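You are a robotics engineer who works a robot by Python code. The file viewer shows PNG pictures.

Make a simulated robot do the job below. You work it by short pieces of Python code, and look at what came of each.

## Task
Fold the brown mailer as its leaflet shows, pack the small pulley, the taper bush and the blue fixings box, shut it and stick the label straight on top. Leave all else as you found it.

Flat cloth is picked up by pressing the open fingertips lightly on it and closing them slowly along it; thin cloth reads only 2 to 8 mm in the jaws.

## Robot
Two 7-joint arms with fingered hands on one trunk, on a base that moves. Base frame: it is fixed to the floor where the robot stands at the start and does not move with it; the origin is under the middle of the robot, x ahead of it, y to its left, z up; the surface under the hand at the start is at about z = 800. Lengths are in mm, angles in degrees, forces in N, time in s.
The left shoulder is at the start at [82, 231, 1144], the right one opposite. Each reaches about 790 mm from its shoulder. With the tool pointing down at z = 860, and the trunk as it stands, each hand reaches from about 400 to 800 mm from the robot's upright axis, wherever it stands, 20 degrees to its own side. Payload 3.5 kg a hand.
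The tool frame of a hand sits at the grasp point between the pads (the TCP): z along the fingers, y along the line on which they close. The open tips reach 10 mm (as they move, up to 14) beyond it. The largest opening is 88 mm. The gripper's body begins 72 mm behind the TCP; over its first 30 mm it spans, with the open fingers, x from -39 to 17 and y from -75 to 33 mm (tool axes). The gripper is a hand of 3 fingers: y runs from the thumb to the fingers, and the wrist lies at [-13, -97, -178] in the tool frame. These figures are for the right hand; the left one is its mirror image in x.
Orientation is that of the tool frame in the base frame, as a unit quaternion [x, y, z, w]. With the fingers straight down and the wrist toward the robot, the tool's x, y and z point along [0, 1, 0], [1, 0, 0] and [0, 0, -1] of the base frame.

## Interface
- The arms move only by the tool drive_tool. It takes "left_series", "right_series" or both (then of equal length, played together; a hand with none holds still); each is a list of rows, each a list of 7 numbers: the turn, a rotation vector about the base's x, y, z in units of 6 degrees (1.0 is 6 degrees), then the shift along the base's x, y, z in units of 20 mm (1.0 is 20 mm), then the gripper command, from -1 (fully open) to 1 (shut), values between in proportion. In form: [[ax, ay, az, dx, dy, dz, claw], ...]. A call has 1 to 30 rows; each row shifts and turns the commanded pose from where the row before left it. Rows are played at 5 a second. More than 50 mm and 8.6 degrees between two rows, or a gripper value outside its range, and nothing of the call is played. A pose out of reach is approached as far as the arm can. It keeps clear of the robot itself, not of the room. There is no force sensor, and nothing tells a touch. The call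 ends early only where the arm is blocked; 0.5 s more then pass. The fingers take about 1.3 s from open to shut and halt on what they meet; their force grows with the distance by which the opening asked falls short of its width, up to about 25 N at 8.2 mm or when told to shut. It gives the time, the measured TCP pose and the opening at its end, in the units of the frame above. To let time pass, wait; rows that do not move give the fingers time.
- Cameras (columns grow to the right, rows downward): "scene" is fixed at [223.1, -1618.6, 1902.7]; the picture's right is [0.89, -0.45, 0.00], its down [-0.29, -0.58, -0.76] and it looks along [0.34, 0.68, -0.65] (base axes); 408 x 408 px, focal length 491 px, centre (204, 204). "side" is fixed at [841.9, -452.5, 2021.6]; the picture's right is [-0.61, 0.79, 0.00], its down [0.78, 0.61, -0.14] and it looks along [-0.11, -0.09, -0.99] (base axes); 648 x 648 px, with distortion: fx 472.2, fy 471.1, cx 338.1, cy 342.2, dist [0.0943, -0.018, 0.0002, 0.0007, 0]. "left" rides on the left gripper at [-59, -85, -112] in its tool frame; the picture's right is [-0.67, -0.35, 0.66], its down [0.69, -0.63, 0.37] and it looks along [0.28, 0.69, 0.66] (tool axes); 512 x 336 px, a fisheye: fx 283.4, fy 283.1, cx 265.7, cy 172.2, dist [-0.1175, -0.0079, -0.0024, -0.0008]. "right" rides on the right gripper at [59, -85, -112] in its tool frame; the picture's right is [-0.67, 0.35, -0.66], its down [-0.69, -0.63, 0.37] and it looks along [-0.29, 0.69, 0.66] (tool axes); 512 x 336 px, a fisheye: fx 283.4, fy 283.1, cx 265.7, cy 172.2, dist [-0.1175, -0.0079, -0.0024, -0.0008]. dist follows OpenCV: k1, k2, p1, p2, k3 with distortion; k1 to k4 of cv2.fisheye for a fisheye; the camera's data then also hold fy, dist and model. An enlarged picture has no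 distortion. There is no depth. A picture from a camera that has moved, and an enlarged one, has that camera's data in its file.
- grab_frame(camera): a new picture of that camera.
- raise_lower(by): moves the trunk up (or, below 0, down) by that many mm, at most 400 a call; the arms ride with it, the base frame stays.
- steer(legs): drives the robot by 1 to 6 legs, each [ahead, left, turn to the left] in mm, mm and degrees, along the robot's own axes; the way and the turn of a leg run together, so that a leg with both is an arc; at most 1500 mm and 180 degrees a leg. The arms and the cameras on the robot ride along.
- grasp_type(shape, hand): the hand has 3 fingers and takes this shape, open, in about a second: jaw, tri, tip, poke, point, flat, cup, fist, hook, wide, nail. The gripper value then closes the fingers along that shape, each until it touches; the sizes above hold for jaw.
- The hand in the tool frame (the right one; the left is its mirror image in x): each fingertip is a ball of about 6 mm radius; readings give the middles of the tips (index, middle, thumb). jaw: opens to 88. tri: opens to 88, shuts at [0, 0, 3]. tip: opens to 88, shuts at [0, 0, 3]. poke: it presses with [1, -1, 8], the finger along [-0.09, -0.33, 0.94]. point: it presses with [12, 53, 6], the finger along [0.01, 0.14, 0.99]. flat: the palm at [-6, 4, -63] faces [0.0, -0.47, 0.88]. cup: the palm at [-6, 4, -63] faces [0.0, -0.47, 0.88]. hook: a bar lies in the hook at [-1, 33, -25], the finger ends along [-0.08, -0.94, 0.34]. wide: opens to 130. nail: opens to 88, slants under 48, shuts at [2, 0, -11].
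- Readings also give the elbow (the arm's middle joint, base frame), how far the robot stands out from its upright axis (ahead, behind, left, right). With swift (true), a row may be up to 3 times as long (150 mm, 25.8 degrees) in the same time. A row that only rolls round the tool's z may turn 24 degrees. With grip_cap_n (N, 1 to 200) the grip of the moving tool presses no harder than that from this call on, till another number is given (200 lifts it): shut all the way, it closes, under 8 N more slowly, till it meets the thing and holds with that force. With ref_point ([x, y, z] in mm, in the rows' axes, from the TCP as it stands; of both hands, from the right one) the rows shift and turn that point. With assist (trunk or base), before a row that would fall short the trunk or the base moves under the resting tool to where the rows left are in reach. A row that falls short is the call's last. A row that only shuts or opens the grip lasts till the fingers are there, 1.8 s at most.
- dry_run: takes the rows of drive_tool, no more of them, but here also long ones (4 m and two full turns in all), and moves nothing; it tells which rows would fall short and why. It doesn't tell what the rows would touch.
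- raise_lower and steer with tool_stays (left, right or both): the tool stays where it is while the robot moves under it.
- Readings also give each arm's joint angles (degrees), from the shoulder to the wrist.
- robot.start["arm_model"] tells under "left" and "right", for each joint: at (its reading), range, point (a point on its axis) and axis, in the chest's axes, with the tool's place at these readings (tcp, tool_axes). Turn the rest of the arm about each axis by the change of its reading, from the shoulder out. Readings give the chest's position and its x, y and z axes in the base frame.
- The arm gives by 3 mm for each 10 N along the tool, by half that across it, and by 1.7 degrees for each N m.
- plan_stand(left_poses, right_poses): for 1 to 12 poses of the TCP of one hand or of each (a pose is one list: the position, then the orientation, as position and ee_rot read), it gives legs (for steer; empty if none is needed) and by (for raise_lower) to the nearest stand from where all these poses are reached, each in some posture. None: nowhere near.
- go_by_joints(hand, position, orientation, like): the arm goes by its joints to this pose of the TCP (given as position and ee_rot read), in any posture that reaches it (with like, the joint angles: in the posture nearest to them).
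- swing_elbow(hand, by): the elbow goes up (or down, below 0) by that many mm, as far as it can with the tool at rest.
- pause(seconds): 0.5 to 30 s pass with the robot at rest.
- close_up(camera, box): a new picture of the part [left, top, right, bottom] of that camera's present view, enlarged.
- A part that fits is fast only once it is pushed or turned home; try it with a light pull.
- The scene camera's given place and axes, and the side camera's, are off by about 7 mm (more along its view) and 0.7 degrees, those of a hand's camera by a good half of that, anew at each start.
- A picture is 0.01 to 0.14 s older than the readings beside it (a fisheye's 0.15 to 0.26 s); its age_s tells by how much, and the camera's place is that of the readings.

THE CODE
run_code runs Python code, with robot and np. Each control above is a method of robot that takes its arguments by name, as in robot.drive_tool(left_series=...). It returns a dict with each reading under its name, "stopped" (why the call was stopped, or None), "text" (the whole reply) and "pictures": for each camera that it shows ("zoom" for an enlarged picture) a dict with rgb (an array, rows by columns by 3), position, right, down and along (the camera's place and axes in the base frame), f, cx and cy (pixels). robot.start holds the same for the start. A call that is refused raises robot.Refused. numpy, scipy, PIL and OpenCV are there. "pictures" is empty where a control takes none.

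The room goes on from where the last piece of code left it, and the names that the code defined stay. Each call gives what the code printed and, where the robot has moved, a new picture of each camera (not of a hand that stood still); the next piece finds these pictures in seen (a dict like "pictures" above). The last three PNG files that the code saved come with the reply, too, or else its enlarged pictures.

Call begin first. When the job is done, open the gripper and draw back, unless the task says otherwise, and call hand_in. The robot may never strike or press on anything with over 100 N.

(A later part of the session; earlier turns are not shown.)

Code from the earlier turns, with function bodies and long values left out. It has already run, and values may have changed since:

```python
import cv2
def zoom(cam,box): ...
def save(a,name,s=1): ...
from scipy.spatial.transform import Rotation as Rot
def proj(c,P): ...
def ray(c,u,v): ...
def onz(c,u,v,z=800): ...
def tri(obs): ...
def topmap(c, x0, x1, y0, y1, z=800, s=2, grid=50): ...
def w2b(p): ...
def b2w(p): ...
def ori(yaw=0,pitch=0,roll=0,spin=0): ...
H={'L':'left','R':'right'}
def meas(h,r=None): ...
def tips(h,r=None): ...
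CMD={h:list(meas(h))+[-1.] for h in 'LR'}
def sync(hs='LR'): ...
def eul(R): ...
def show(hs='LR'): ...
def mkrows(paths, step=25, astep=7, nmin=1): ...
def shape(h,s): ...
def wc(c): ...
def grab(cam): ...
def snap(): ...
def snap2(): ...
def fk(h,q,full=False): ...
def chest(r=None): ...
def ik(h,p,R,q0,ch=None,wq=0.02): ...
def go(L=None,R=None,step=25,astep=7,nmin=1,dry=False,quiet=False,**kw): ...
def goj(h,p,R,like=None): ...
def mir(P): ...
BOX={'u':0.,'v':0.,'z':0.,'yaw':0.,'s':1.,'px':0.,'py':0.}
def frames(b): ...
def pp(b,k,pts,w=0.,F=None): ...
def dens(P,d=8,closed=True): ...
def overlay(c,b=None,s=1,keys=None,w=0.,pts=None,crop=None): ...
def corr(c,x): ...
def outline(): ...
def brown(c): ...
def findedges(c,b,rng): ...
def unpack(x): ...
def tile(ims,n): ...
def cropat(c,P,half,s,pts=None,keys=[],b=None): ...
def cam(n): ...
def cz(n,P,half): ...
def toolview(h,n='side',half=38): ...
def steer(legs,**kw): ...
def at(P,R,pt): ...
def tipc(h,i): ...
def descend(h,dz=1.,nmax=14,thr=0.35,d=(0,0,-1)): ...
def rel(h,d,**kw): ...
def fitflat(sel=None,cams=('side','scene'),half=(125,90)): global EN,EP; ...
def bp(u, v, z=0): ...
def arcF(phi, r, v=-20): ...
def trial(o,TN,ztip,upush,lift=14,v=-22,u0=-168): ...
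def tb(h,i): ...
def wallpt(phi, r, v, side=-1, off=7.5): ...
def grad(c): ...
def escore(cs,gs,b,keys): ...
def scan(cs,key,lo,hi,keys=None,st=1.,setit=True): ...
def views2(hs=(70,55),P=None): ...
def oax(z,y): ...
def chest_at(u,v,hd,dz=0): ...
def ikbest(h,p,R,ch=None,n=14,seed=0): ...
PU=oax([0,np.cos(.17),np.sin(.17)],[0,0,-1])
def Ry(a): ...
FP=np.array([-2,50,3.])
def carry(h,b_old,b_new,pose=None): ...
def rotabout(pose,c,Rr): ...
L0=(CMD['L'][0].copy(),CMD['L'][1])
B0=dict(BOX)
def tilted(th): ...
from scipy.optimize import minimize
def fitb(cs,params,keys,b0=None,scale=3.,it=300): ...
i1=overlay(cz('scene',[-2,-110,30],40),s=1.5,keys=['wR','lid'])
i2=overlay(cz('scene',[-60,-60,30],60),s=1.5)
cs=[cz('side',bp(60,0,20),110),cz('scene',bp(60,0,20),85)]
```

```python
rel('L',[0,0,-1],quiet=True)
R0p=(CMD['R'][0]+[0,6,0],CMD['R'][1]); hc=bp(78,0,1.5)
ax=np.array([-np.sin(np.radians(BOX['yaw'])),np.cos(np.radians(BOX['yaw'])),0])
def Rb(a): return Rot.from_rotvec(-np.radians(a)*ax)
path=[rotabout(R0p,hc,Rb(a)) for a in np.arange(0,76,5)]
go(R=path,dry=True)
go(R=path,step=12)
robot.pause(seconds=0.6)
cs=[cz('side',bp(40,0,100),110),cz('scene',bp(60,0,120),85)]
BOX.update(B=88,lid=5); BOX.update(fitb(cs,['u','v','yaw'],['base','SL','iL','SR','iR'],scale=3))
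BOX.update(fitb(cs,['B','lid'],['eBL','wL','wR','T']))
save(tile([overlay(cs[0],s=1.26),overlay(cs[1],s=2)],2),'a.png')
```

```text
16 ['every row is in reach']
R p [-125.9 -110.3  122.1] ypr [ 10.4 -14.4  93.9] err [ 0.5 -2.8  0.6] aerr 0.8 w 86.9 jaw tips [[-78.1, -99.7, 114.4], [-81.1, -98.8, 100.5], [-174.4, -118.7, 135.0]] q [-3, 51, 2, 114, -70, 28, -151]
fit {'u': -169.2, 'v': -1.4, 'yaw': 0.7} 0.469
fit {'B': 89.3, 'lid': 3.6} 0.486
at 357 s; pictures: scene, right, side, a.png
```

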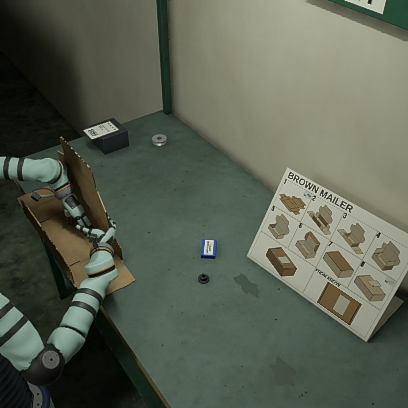

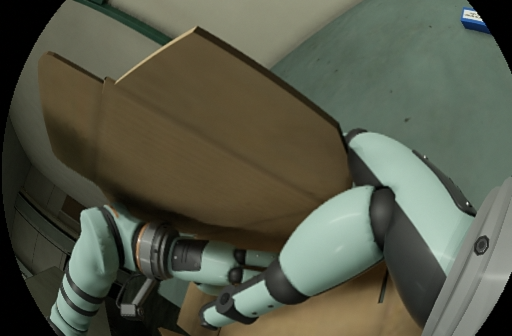

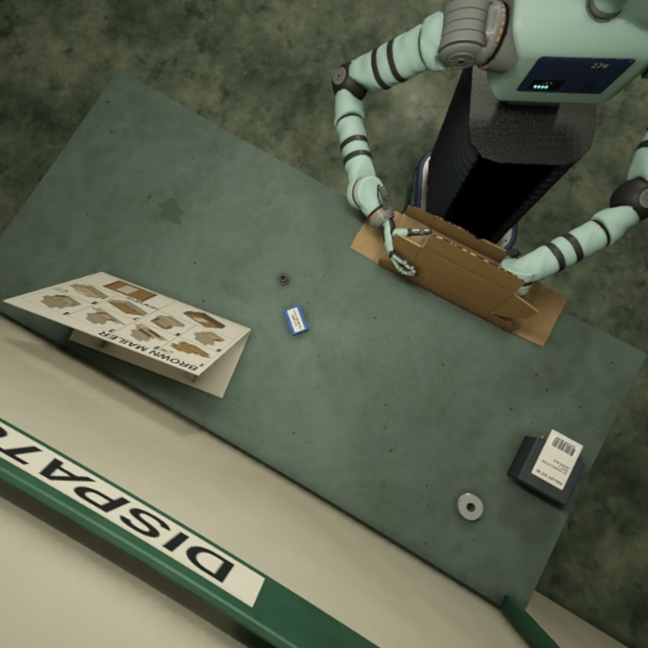

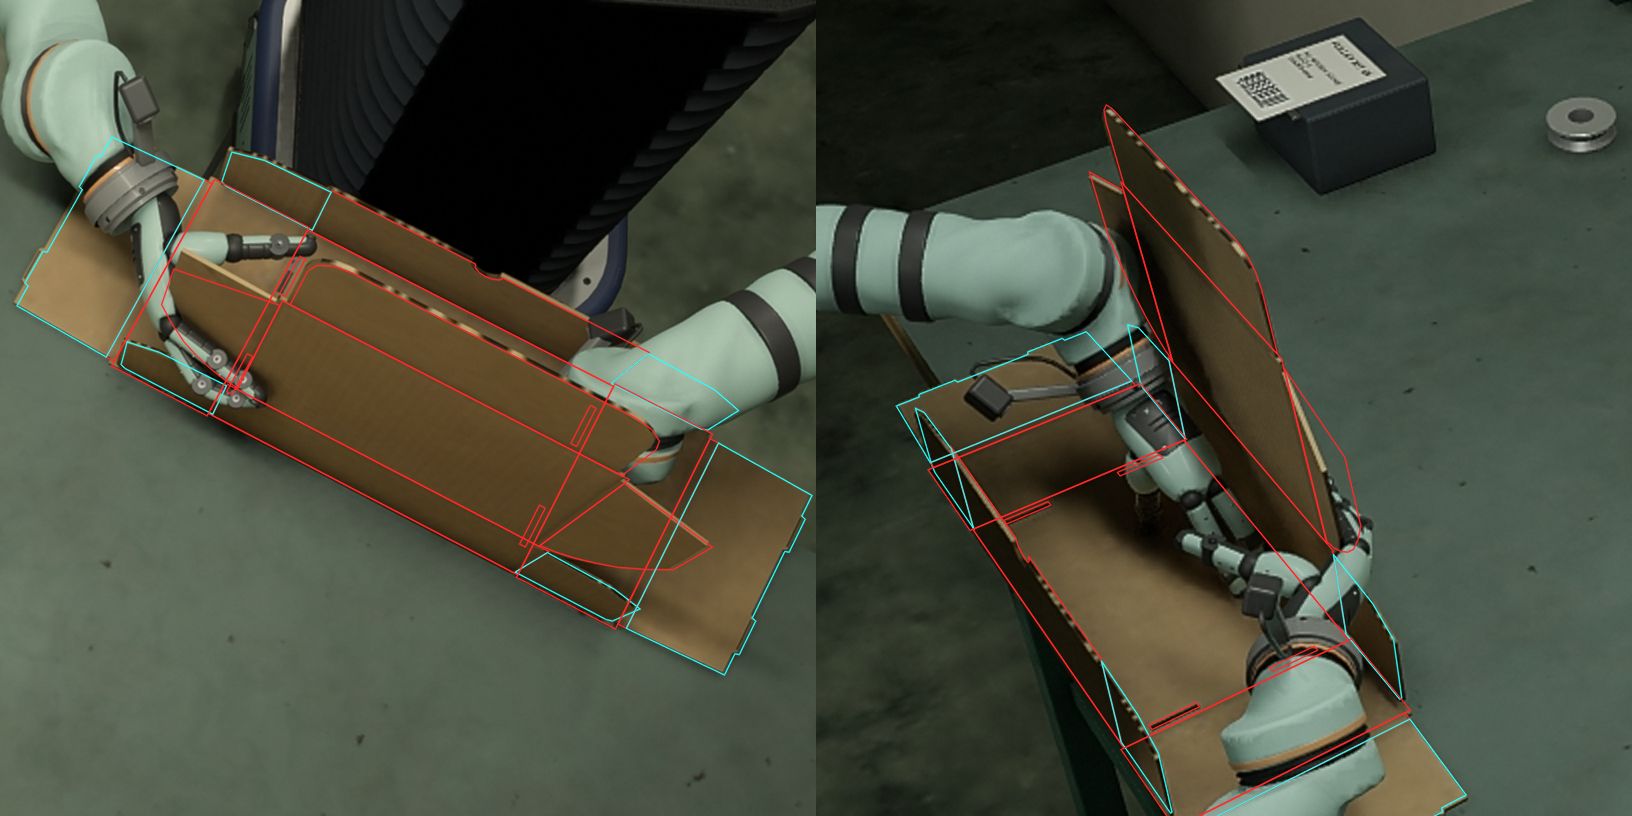

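```python
go(R=[rotabout(R0p,hc,Rb(a)) for a in (65,55,45,35)],step=15,quiet=True)
rel('L',[0,0,20],quiet=True)
go(L=[(bp(10,30,110),ori(-80)),(bp(-18,205,110),ori(-85)),(bp(-18,205,25),)],step=20,quiet=True)
go(L=[(bp(-18,205,6),)],step=4)
cs=[cz('side',bp(60,0,100),120),cz('scene',bp(80,0,120),90)]
BOX.update(fitb(cs,['u','v','yaw'],['base','SL','iL','SR','iR'],scale=3))
BOX['lid']=0; print(scan(cs,'B',35,80,['eBL','wL','T'])); BOX.update(fitb(cs,['B','lid'],['eBL','wL','wR','T']))
save(tile([overlay(cs[0],s=1.26),overlay(cs[1],s=2)],2),'a.png')
```

```text
L p [-190.4  201.4   10.9] ypr [-85.2   0.7   0.3] err [-0.6 -1.9  4.9] aerr 0.8 w 81.7 jaw tips [[-190.9, 152.9, 9.9], [-178.1, 152.5, 8.6], [-194.4, 251.8, 9.1]] q [75, 32, -63, 64, 132, -83, -50]
fit {'u': -169.5, 'v': -0.7, 'yaw': 1.4} 0.455
56.0
fit {'B': 56.5, 'lid': -1.7} 0.543
at 366 s; pictures: scene, right, left, side, a.png
```

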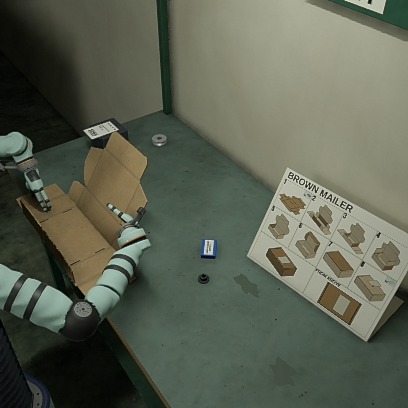

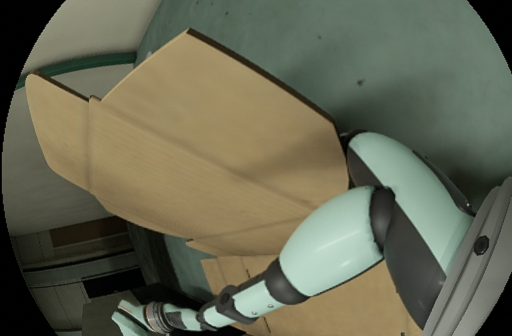

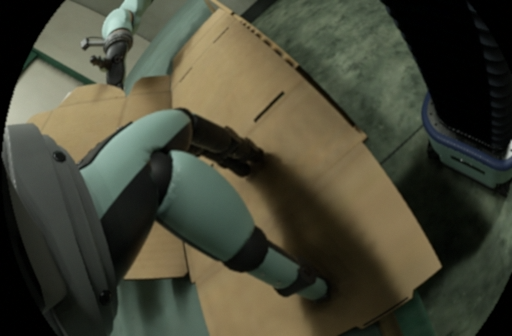

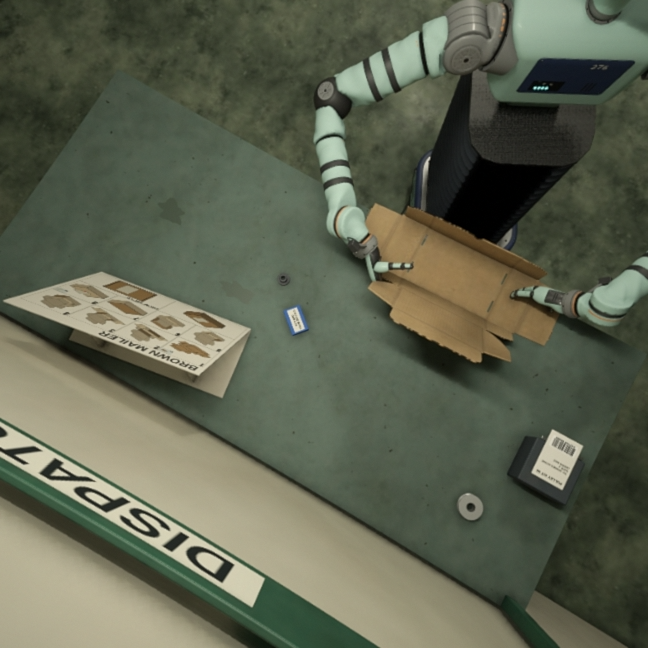

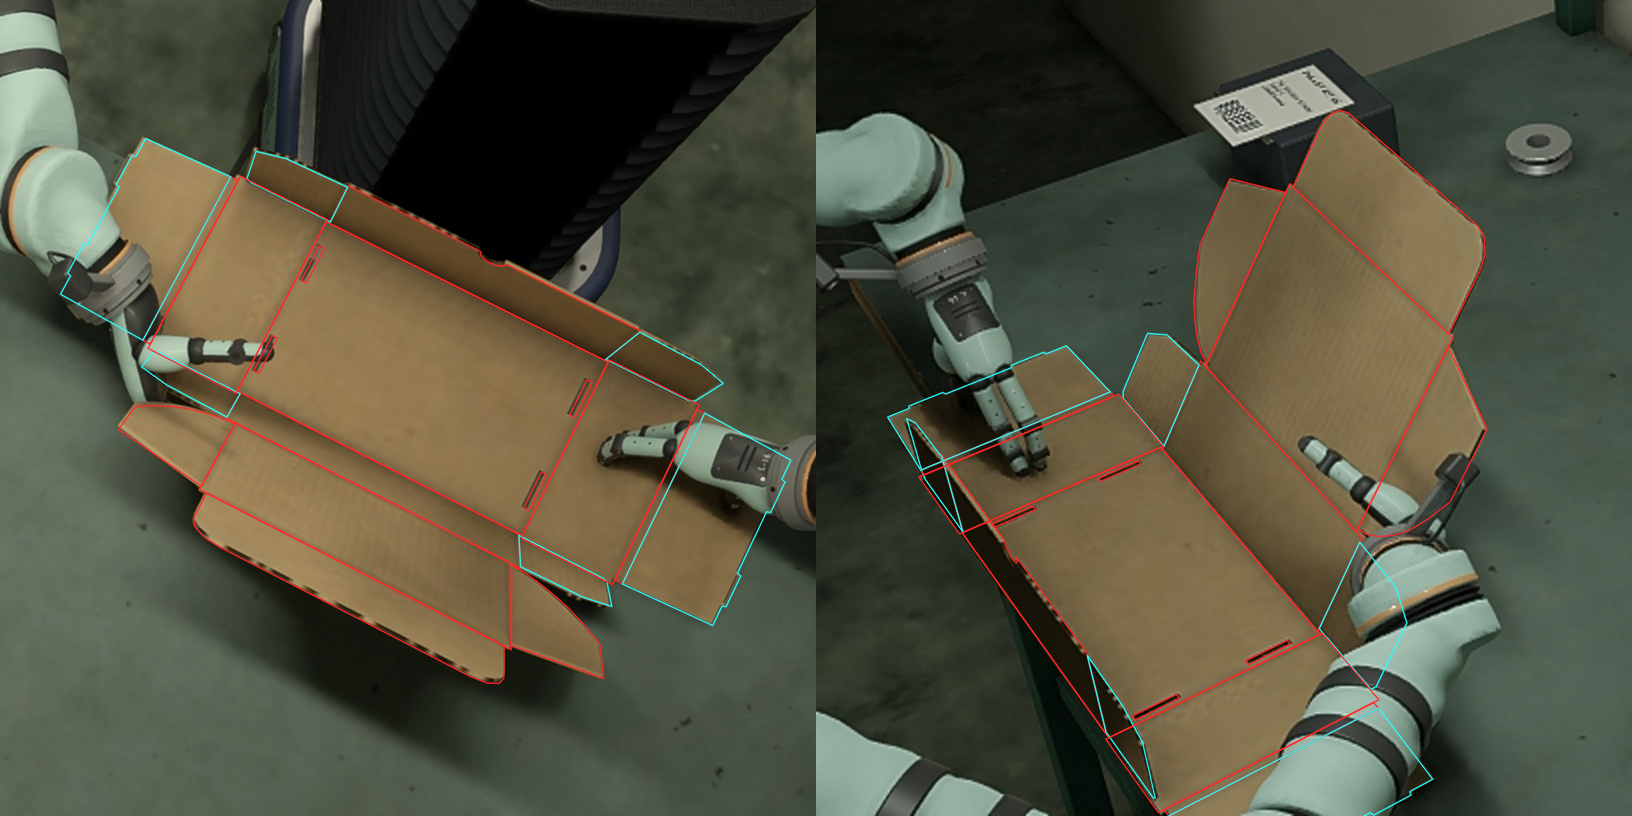

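```python
def lidpose(psi,r=205,v=-108,off=9,D=None):
    a=np.radians(psi); D=min(psi-10,75) if D is None else D
    return at(bp(78+r*np.cos(a)+off*np.sin(a),v,1.5+r*np.sin(a)-off*np.cos(a)),Rot.from_euler('z',BOX['yaw'],degrees=True)*Ry(-D)*PU,FP)
path=[lidpose(49,115,-112),lidpose(51,205,-112)]+[lidpose(a) for a in range(55,116,10)]
go(R=path,dry=True); go(R=path,step=15)
def fitall(par,keys,P=None,hs=(120,90),base=True,draw=True):
    P=bp(20,0,90) if P is None else P
    cs=[cz('side',P,hs[0]),cz('scene',P,hs[1])]
    if base: BOX.update(fitb(cs,['u','v','yaw'],BK,scale=3))
    if par: BOX.update(fitb(cs,par,keys))
    if draw: save(tile([overlay(cs[0],s=1.2),overlay(cs[1],s=1.9)],2),'a.png')
    return cs
BK=['base','SL','iL','SR','iR']
BOX.update(B=110,lid=8); cs=fitall(['B','lid'],['eBL','wL','T'])
```

```text
18 ['every row is in reach']
R p [-212.4 -123.2  207.8] ypr [ 11.5 -14.8  92.6] err [ 1.2 -2.   2.1] aerr 0.1 w 87.3 jaw tips [[-165.1, -111.9, 200.1], [-167.9, -111.1, 185.8], [-260.7, -132.5, 221.0]] q [-23, 64, 17, 138, -75, 17, -126]
fit {'u': -180.0, 'v': -0.3, 'yaw': -2.5} 0.409
fit {'B': 105.9, 'lid': 9.3} 0.523
at 375 s; pictures: scene, right, left, side, a.png
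```

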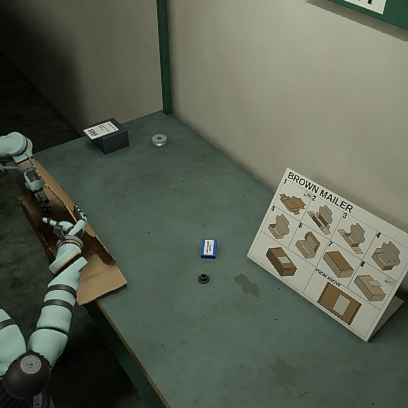

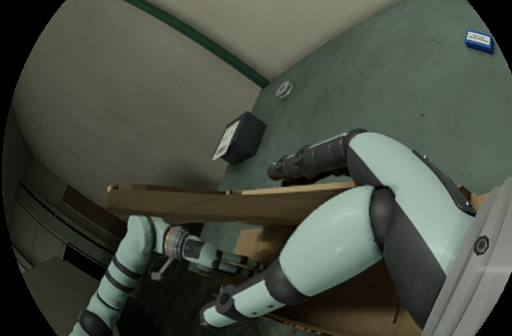

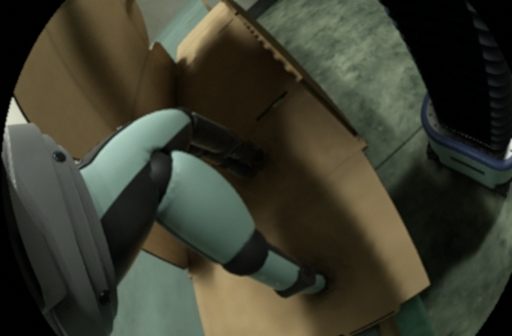

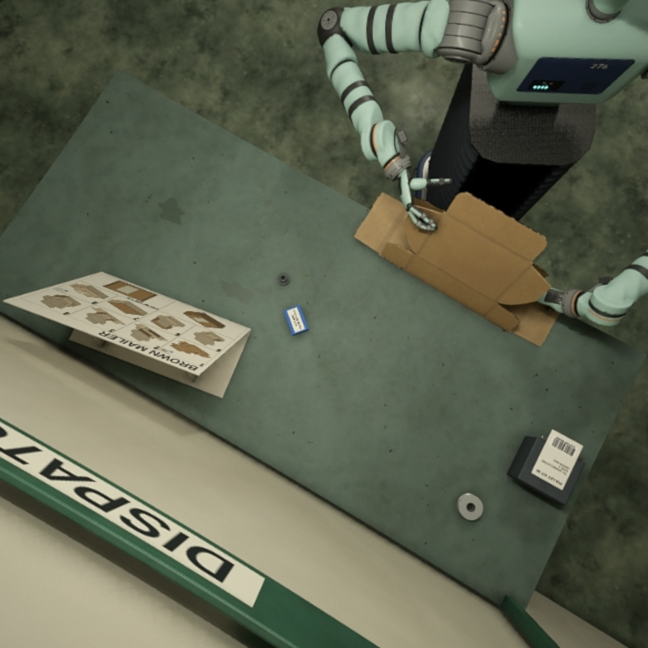

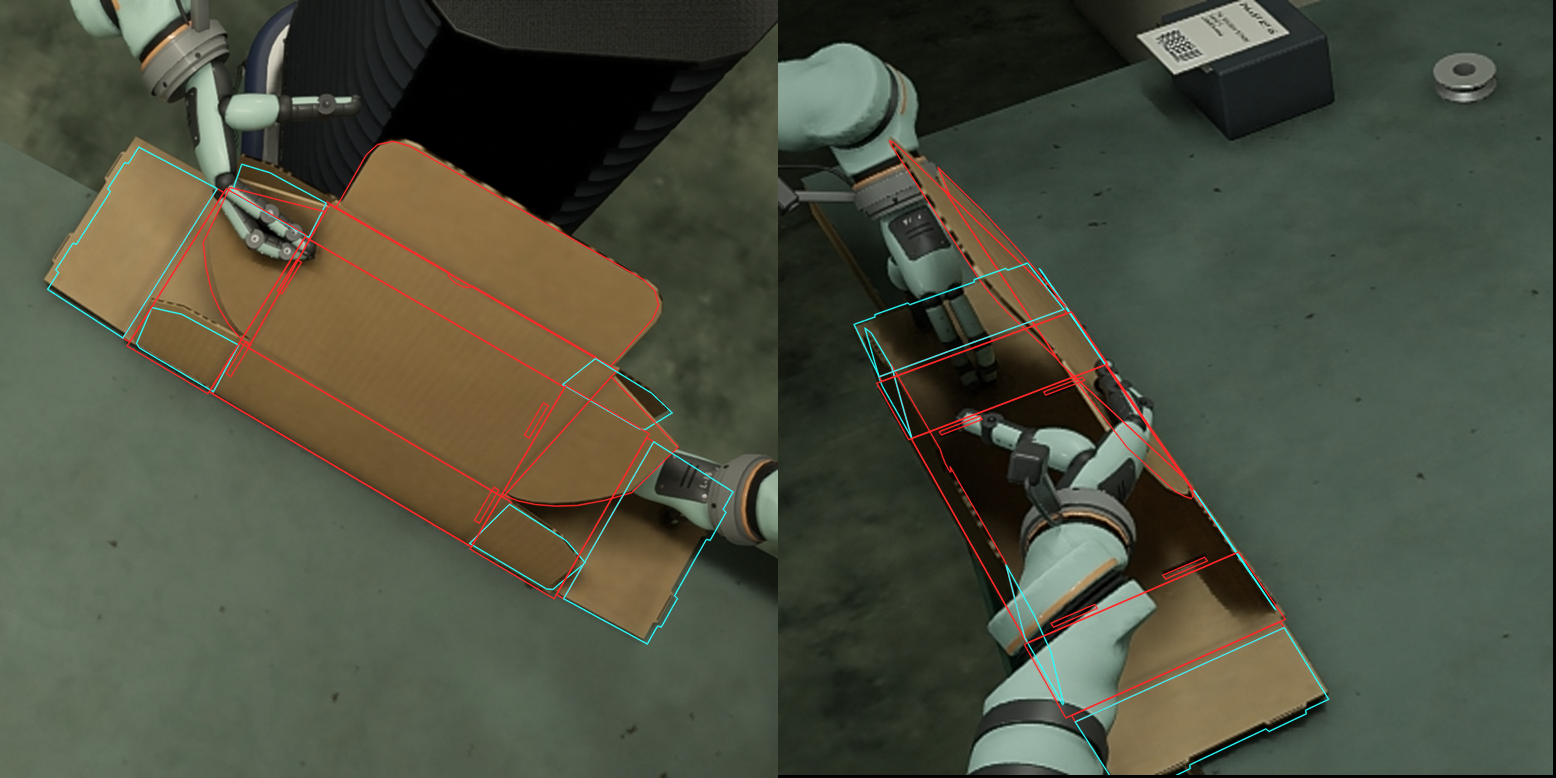

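```python
path=[lidpose(a,r=200-(a-115)*0.6) for a in (117,122,127,132,137,141)]
go(R=path,dry=True); go(R=path,step=10)
BOX.update(B=133,lid=9); cs=fitall(['B','lid'],['eBL','eBR','B','wL','T'],P=bp(0,0,60))
```

```text
6 ['right hand would fall short: row 6 (row 6: joint 1, 2, 4 at its end (1 is at the shoulder); short by 7.0 mm and 0.0 degrees; another posture of the arm reaches the last pose; with assist the robot looks for a place from which the rows are in reach)']
NOTE ['right hand out of reach, approached as far as the arm can: row 13 (row 13: joint 1, 2, 4 at its end (1 is at the shoulder); short by 7.0 mm and 0.0 degrees)']
STOPPED None
R p [-287.2 -116.1  145.7] ypr [  7.4 -15.1  92.6] err [ 4.1 -1.1  6.6] aerr 0.4 w 87.5 jaw tips [[-239.2, -108.1, 137.8], [-242.0, -107.1, 123.5], [-335.9, -121.9, 159.2]] q [-68, 147, 4, 142, -44, -106, -75]
Traceback (most recent call last):
  File "code51", line 3, in <module>
    go(R=path,dry=True); go(R=path,step=10)
                         ~~^^^^^^^^^^^^^^^^
  File "code12", line 26, in go
    print('STOPPED',r['stopped']); show(''.join(rows)); sync(''.join(rows)); raise RuntimeError('stopped')
                                                                             ^^^^^^^^^^^^^^^^^^^^^^^^^^^^^
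RuntimeError: stopped
at 380 s; pictures: scene, right, left, side
```

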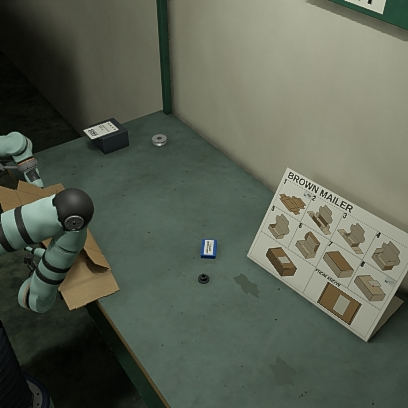

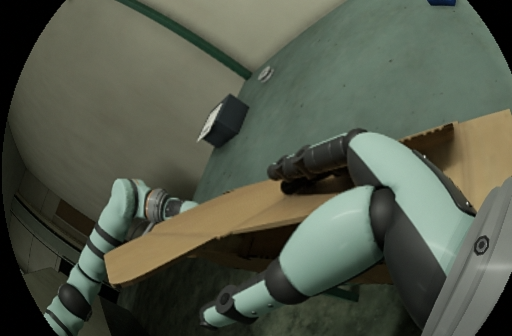

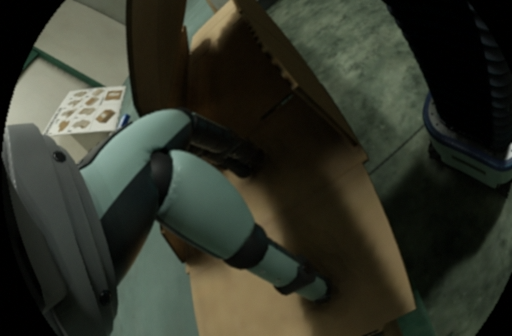

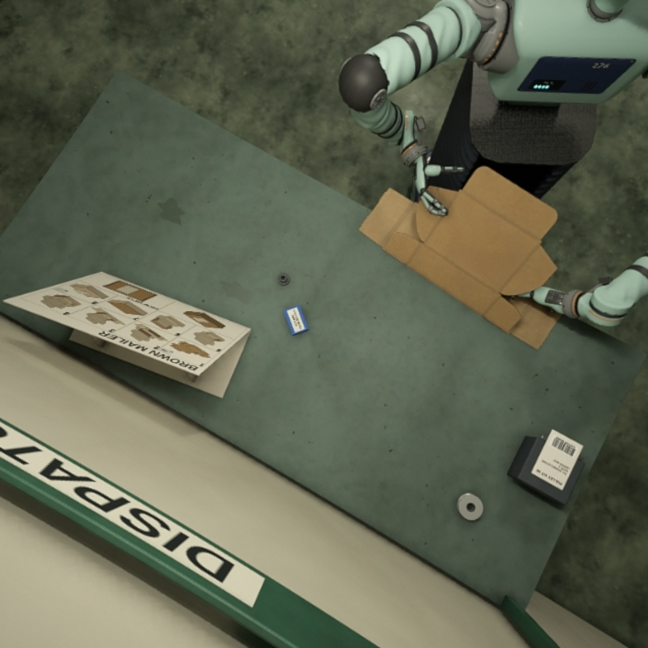

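```python
BOX.update(B=128,lid=9,u=-192,yaw=-6); cs=fitall(['B','lid'],['eBL','eBR','B','wL','T','lid'],P=bp(0,0,60))
BOX.update(fitb(cs,['u','v','yaw','B','lid'],['eBL','eBR','B','wL','T','lid','iR','SR','iL'],it=500))
save(tile([overlay(cs[0],s=1.2),overlay(cs[1],s=1.9)],2),'a.png')
```

```text
fit {'u': -189.0, 'v': -2.3, 'yaw': -6.3} 0.39
fit {'B': 133.4, 'lid': 5.2} 0.364
fit {'u': -188.5, 'v': -1.7, 'yaw': -6.4, 'B': 134.6, 'lid': 5.0} 0.394
at 380 s; pictures: a.png
```

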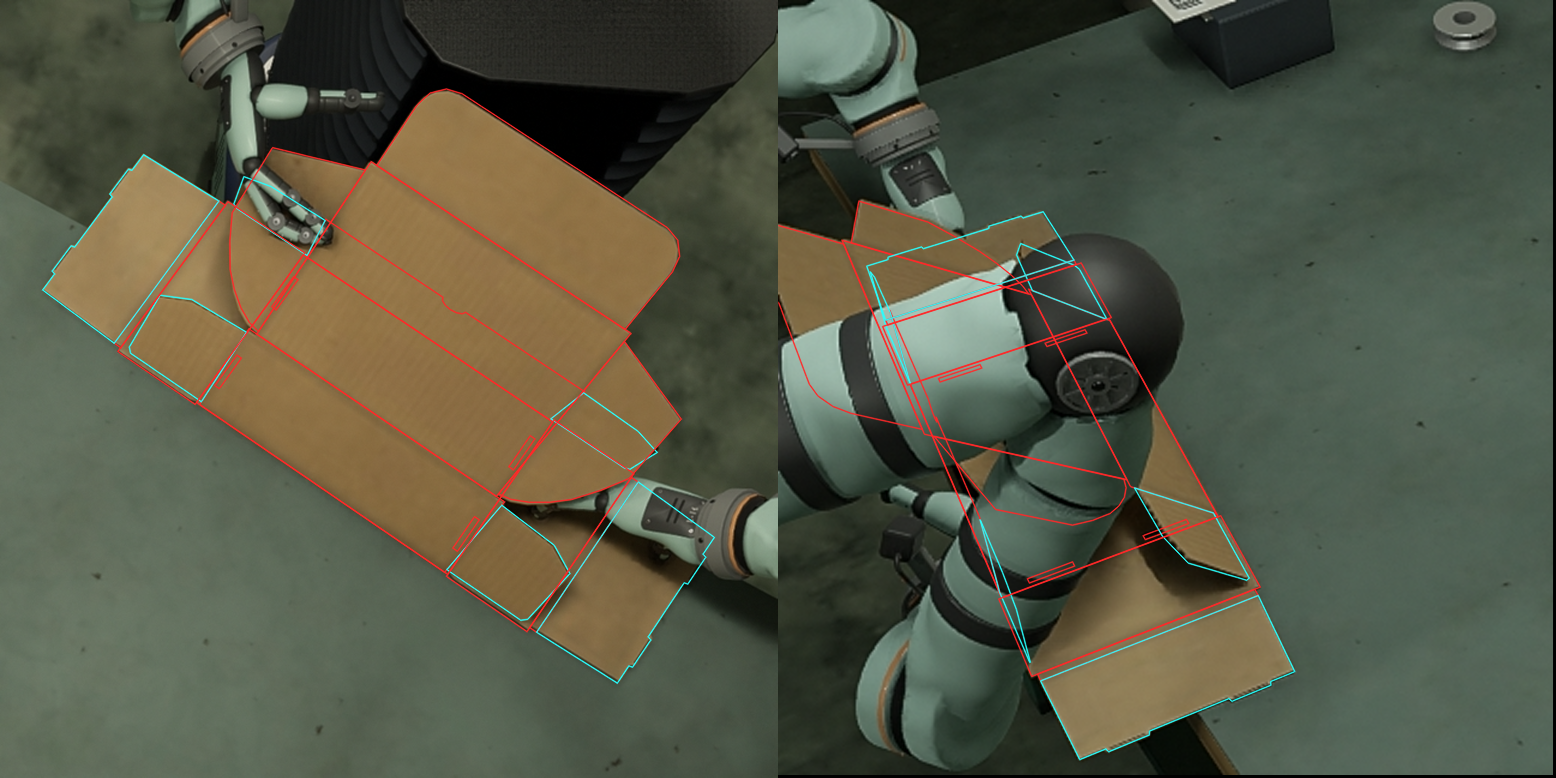

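```python
p,R=CMD['R'][:2]; t=p+R.apply(FP)
def lidpose2(psi,r,v=-108,off=9):
    a=np.radians(psi); return at(bp(78+r*np.cos(a)+off*np.sin(a),v,1.5+r*np.sin(a)-off*np.cos(a)),R,FP)
print(t,lidpose2(138,180)[0]+R.apply(FP))
path=[lidpose2(a,180) for a in (130,120,110,100,90,82)]
r=go(R=path,dry=True)
if 'every row' in r['text']:
    go(R=path,step=12); robot.pause(seconds=2)
    BOX.update(B=92,lid=2); cs=fitall(['B','lid'],['eBL','eBR','wL','T'],P=bp(20,0,110))
```

```text
[-240.2 -106.8  130.9] [-250.  -103.4  128.6]
11 ['every row is in reach']
R p [-134.6 -130.3  192.6] ypr [  7.7 -14.9  92.5] err [ 1.7  0.4 -0.7] aerr 0.4 w 87.4 jaw tips [[-86.6, -122.1, 184.9], [-88.3, -120.3, 170.6], [-183.4, -136.5, 205.9]] q [-43, 127, 6, 122, -70, -61, -60]
fit {'u': -190.6, 'v': -2.7, 'yaw': -6.7} 0.483
fit {'B': 91.2, 'lid': 1.0} 0.565
at 387 s; pictures: scene, right, side, a.png
```

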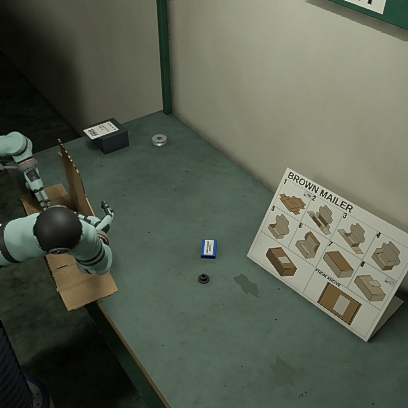

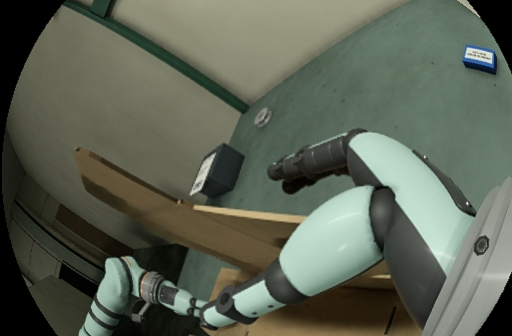

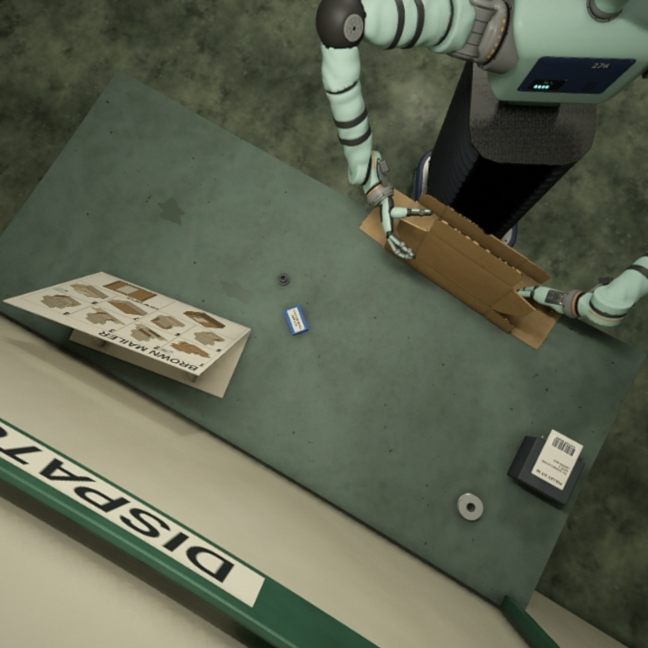

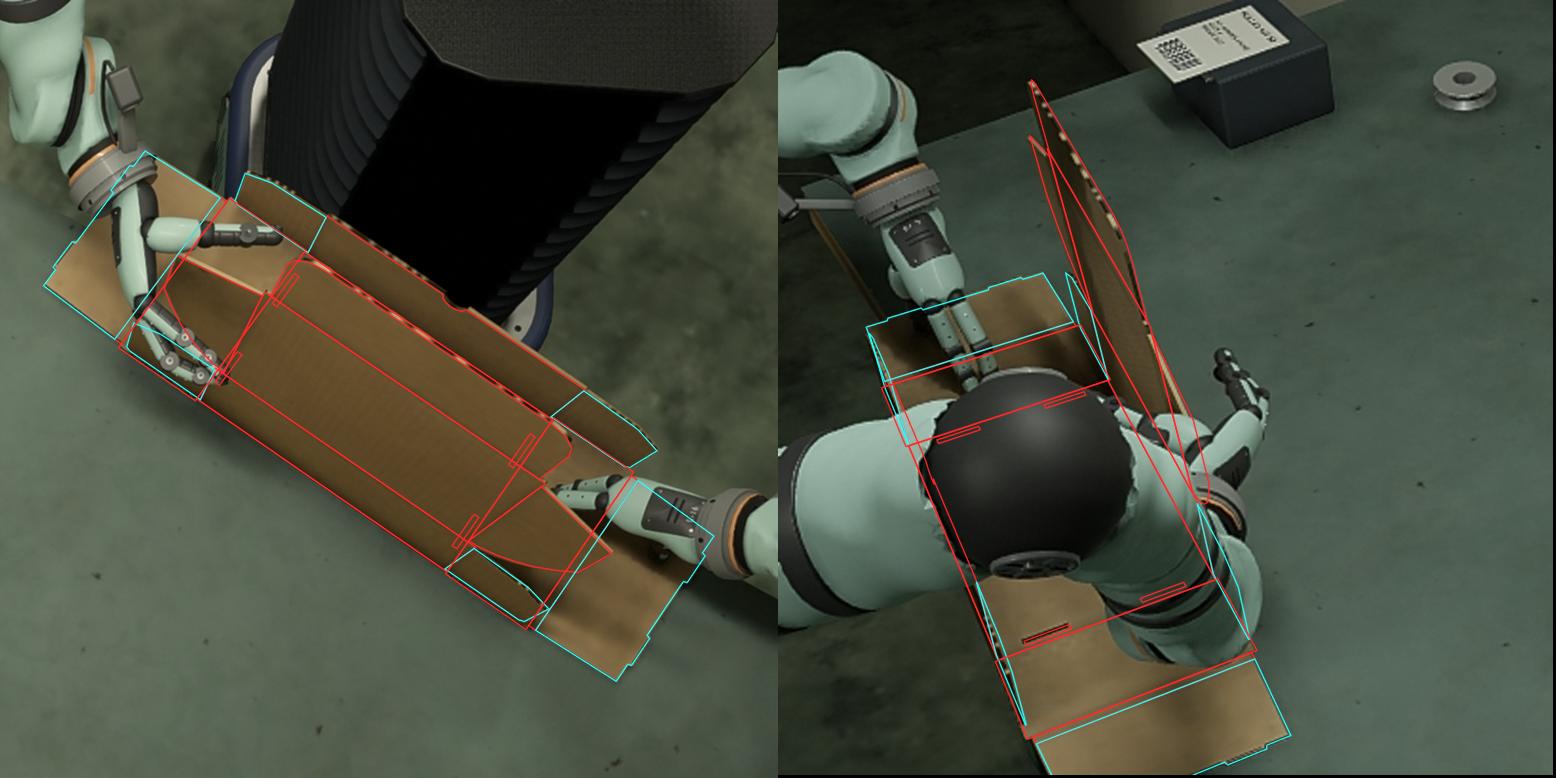

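```python
go(R=[(CMD['R'][0]+[-10,-110,10],),(CMD['R'][0]+[-10,-220,60],)],step=25)
rel('L',[0,0,25],quiet=True)
go(L=[(CMD['L'][0]+[0,60,110],),([-200,330,190],ori(-60))],quiet=True)
goj('R',[-170,-400,230],ori(60),like=[50,60,-30,100,90,-80,40])
steer([[-20,0,0]])
print(tips('R'),tips('L'))
```

```text
R p [-144.6 -351.9  253.9] ypr [  7.8 -14.9  92.5] err [ 1.8 -1.2  0.6] aerr 0.5 w 87.4 jaw tips [[-96.6, -343.7, 246.1], [-98.3, -341.9, 231.8], [-193.3, -358.1, 267.2]] q [-5, 134, -60, 104, -79, -104, -14]
R p [-168.8 -400.   229.8] ypr [59.8  0.2  0. ] err [ 1.2  0.  -0.2] aerr 0.3 w 87.4 jaw tips [[-148.4, -355.1, 228.1], [-135.1, -361.8, 227.0], [-194.6, -443.9, 229.1]] q [-26, 71, 64, 107, 144, -110, 2]
robot at [-681.8  -73.5] 25.199999999999996 None []
[[-167.5 -363.8  229.3]
 [-154.2 -370.5  228.2]
 [-213.8 -452.4  230.7]] [[-200.7  274.7  188.5]
 [-187.9  280.8  186. ]
 [-245.4  362.5  188.5]]
at 400 s; pictures: scene, right, left, side
```

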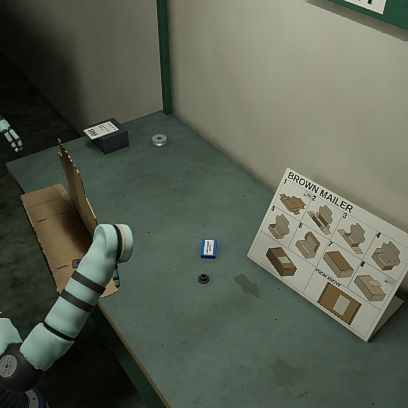

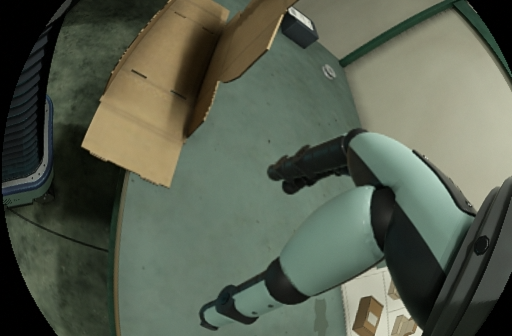

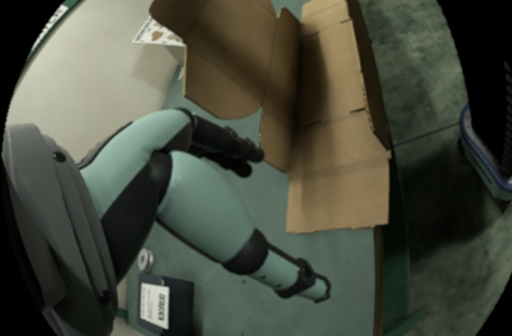

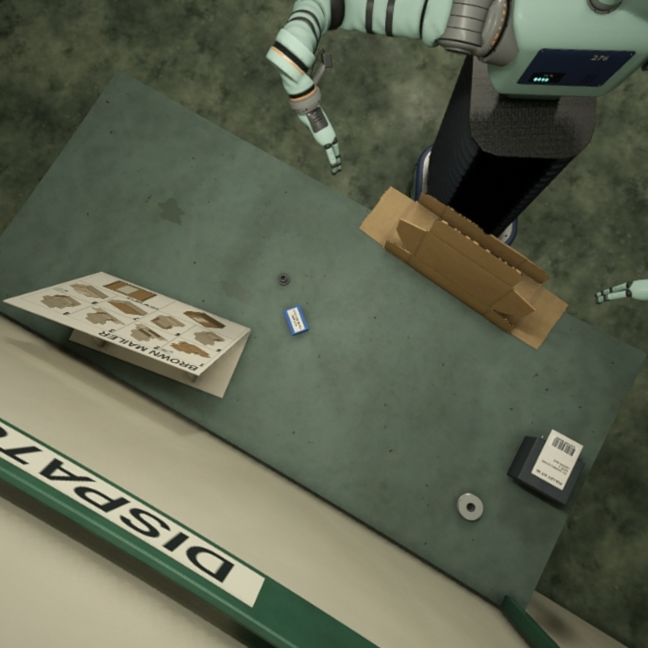

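```python
steer([[25,68,0],[0,0,-25.2]],tool_stays='both'); show()
cs=fitall(['B','lid'],['eBL','eBR','wL','T'],P=bp(20,0,110),draw=False)
BOX.update(fitb(cs,['F'],['F','eFL','eFR'])); BOX.update(fitb(cs,['wR'],['wR']))
save(tile([overlay(cs[0],s=1.2),overlay(cs[1],s=1.9)],2),'a.png')
```

```text
robot at [-688.8    0.7] -0.40000000000000036 None []
L p [-221.4  321.2  188.9] ypr [-60.3   0.2   0.2] err [0. 0. 0.] aerr 0.0 w 81.9 jaw tips [[-201.4, 277.0, 187.4], [-188.7, 283.1, 185.0], [-245.9, 364.9, 187.3]] q [69, 100, -56, 109, 142, -64, -22]
R p [-187.  -406.4  230.4] ypr [59.6 -0.1  0.3] err [0. 0. 0.] aerr 0.0 w 87.4 jaw tips [[-166.4, -361.7, 228.5], [-153.1, -368.4, 227.3], [-212.9, -450.2, 230.0]] q [48, 85, -16, 85, 146, -101, -15]
fit {'u': -190.9, 'v': -2.4, 'yaw': -6.9} 0.48
fit {'B': 90.4, 'lid': 2.3} 0.553
fit {'F': 89.2} 0.665
fit {'wR': 0.6} 0.448
at 410 s; pictures: scene, side, a.png
```

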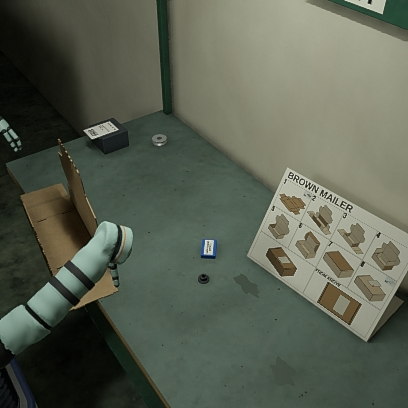

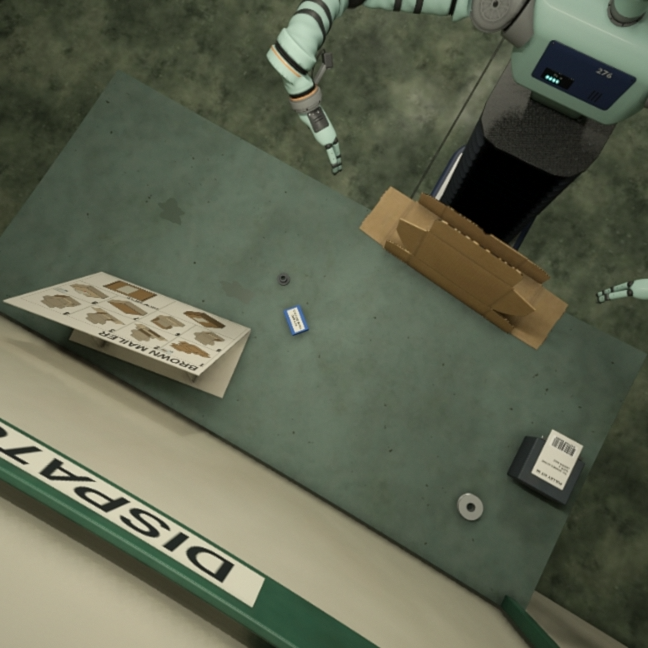

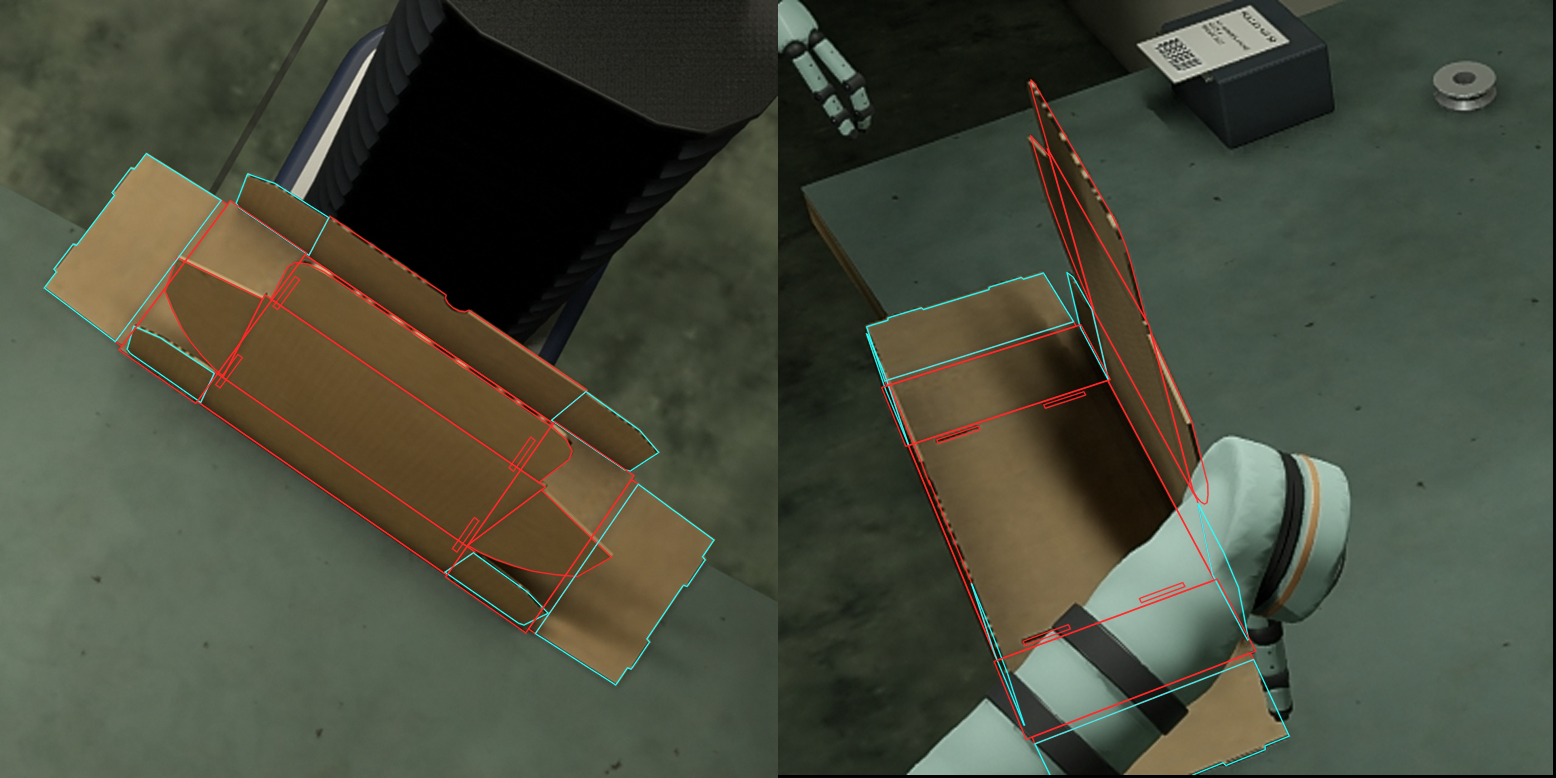

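```python
def gc(L=None,R=None,**kw):
    paths={h:(v if isinstance(v,list) else [v]) for h,v in (('L',L),('R',R)) if v is not None}
    rows,_=mkrows(paths,45,8.4,1)
    r=robot.dry_run(**{H[h]+'_series':[[float(x) for x in q] for q in rows[h][:30]] for h in rows})
    if 'every row' not in r['text']:
        print([l for l in r['text'].split('\n') if 'fingertips' not in l]); raise RuntimeError('dry run short')
    return go(L=L,R=R,**kw)
def pinch_front(h,v=35,depth=20,cap=15):
    s=1 if h=='L' else -1
    wp=pp(BOX,'F',[(-154.5+depth,s*abs(v))])[0]; o=ori(BOX['yaw'],15)
    gc(**{h:[(wp+[-10,0,95],o,0.0)]},quiet=True); gc(**{h:[(wp+[-1.5,0,0],o)]},step=15,quiet=True)
    go(**{h:(None,None,1)},grip_cap_n=cap)
def unpinch(h,up=85):
    go(**{h:(None,None,0.0)},quiet=True,grip_cap_n=200); gc(**{h:(CMD[h][0]+[-5,0,up],)},quiet=True)
def slide(h,**t):
    tgt=dict(BOX,**t); gc(**{h:carry(h,BOX,tgt)},step=5,astep=1.5,quiet=True); BOX.update(tgt)
shape('L','jaw')
gc(L=([-270,200,170],ori(-30,10)),quiet=True)
pinch_front('L'); slide('L',u=-170,v=0,yaw=0); unpinch('L')
gc(L=[(bp(-30,60,160),ori(-50,0),-1),(bp(5,40,110),ori(-75)),(bp(5,40,25),)],step=20,quiet=True)
go(L=[(bp(5,40,7),)],step=4)
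cs=fitall(['B','lid'],['eBL','eBR','wL','T'],P=bp(20,0,110),draw=False)
BOX.update(fitb(cs,['F'],['F','eFL','eFR']))
save(tile([overlay(cs[0],s=1.2),overlay(cs[1],s=1.9)],2),'a.png')
```

```text
['left hand would fall short: row 1, 2, 3 (row 1: joint 4 at its end (1 is at the shoulder); short by 10.0 mm and 2.0 degrees; another posture of the arm reaches the last pose; with assist the robot looks for a place from which the rows are in reach)']
Traceback (most recent call last):
  File "code56", line 20, in <module>
    pinch_front('L'); slide('L',u=-170,v=0,yaw=0); unpinch('L')
    ~~~~~~~~~~~^^^^^
  File "code56", line 12, in pinch_front
    gc(**{h:[(wp+[-10,0,95],o,0.0)]},quiet=True); gc(**{h:[(wp+[-1.5,0,0],o)]},step=15,quiet=True)
    ~~^^^^^^^^^^^^^^^^^^^^^^^^^^^^^^^^^^^^^^^^^^
  File "code56", line 7, in gc
    print([l for l in r['text'].split('\n') if 'fingertips' not in l]); raise RuntimeError('dry run short')
                                                                        ^^^^^^^^^^^^^^^^^^^^^^^^^^^^^^^^^^^
RuntimeError: dry run short
at 417 s; pictures: scene, left, side
```

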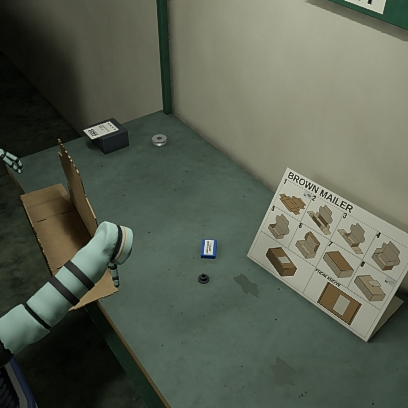

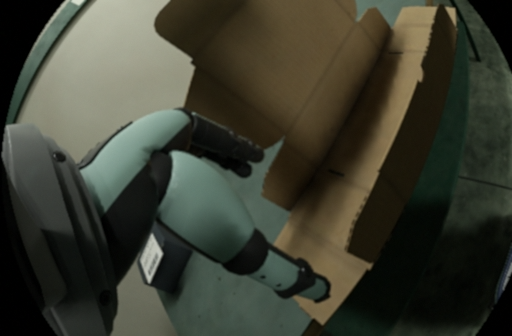

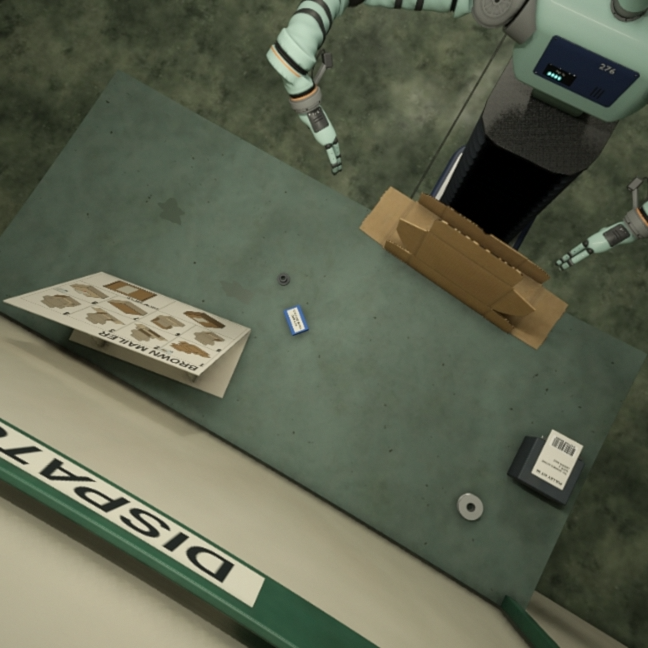

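```python
steer([[-50,0,0]])
pinch_front('L'); slide('L',u=-170,v=0,yaw=0); unpinch('L')
gc(L=[(bp(-30,60,160),ori(-50,0),-1),(bp(5,40,110),ori(-75)),(bp(5,40,25),)],step=20,quiet=True)
go(L=[(bp(5,40,7),)],step=4)
cs=fitall(['B','lid'],['eBL','eBR','wL','T'],P=bp(20,0,110),draw=False)
BOX.update(fitb(cs,['F'],['F','eFL','eFR']))
save(tile([overlay(cs[0],s=1.2),overlay(cs[1],s=1.9)],2),'a.png')
```

```text
robot at [-740.     4.8] -0.09999999999999964 None []
L p [-264.7   41.3   58.5] ypr [-7.  15.3  0.1] err [ 1.9 -0.5  0.4] aerr 0.3 w 0.2 jaw tips [[-263.7, 30.1, 56.0], [-257.0, 49.4, 57.1], [-270.0, 40.9, 53.9]] q [63, 39, -68, 124, 47, -111, 119]
L p [-162.    40.4   11.1] ypr [-75.1   0.8   0.3] err [3.  0.4 4.1] aerr 0.8 w 85.4 jaw tips [[-153.5, -8.9, 8.9], [-141.0, -5.4, 8.8], [-174.7, 88.8, 9.6]] q [62, 29, -42, 73, 96, -76, -15]
fit {'u': -167.1, 'v': -8.5, 'yaw': 3.0} 0.25
fit {'B': 116.0, 'lid': -10.8} 0.316
fit {'F': 113.8} 0.346
at 437 s; pictures: scene, right, left, side, a.png
```

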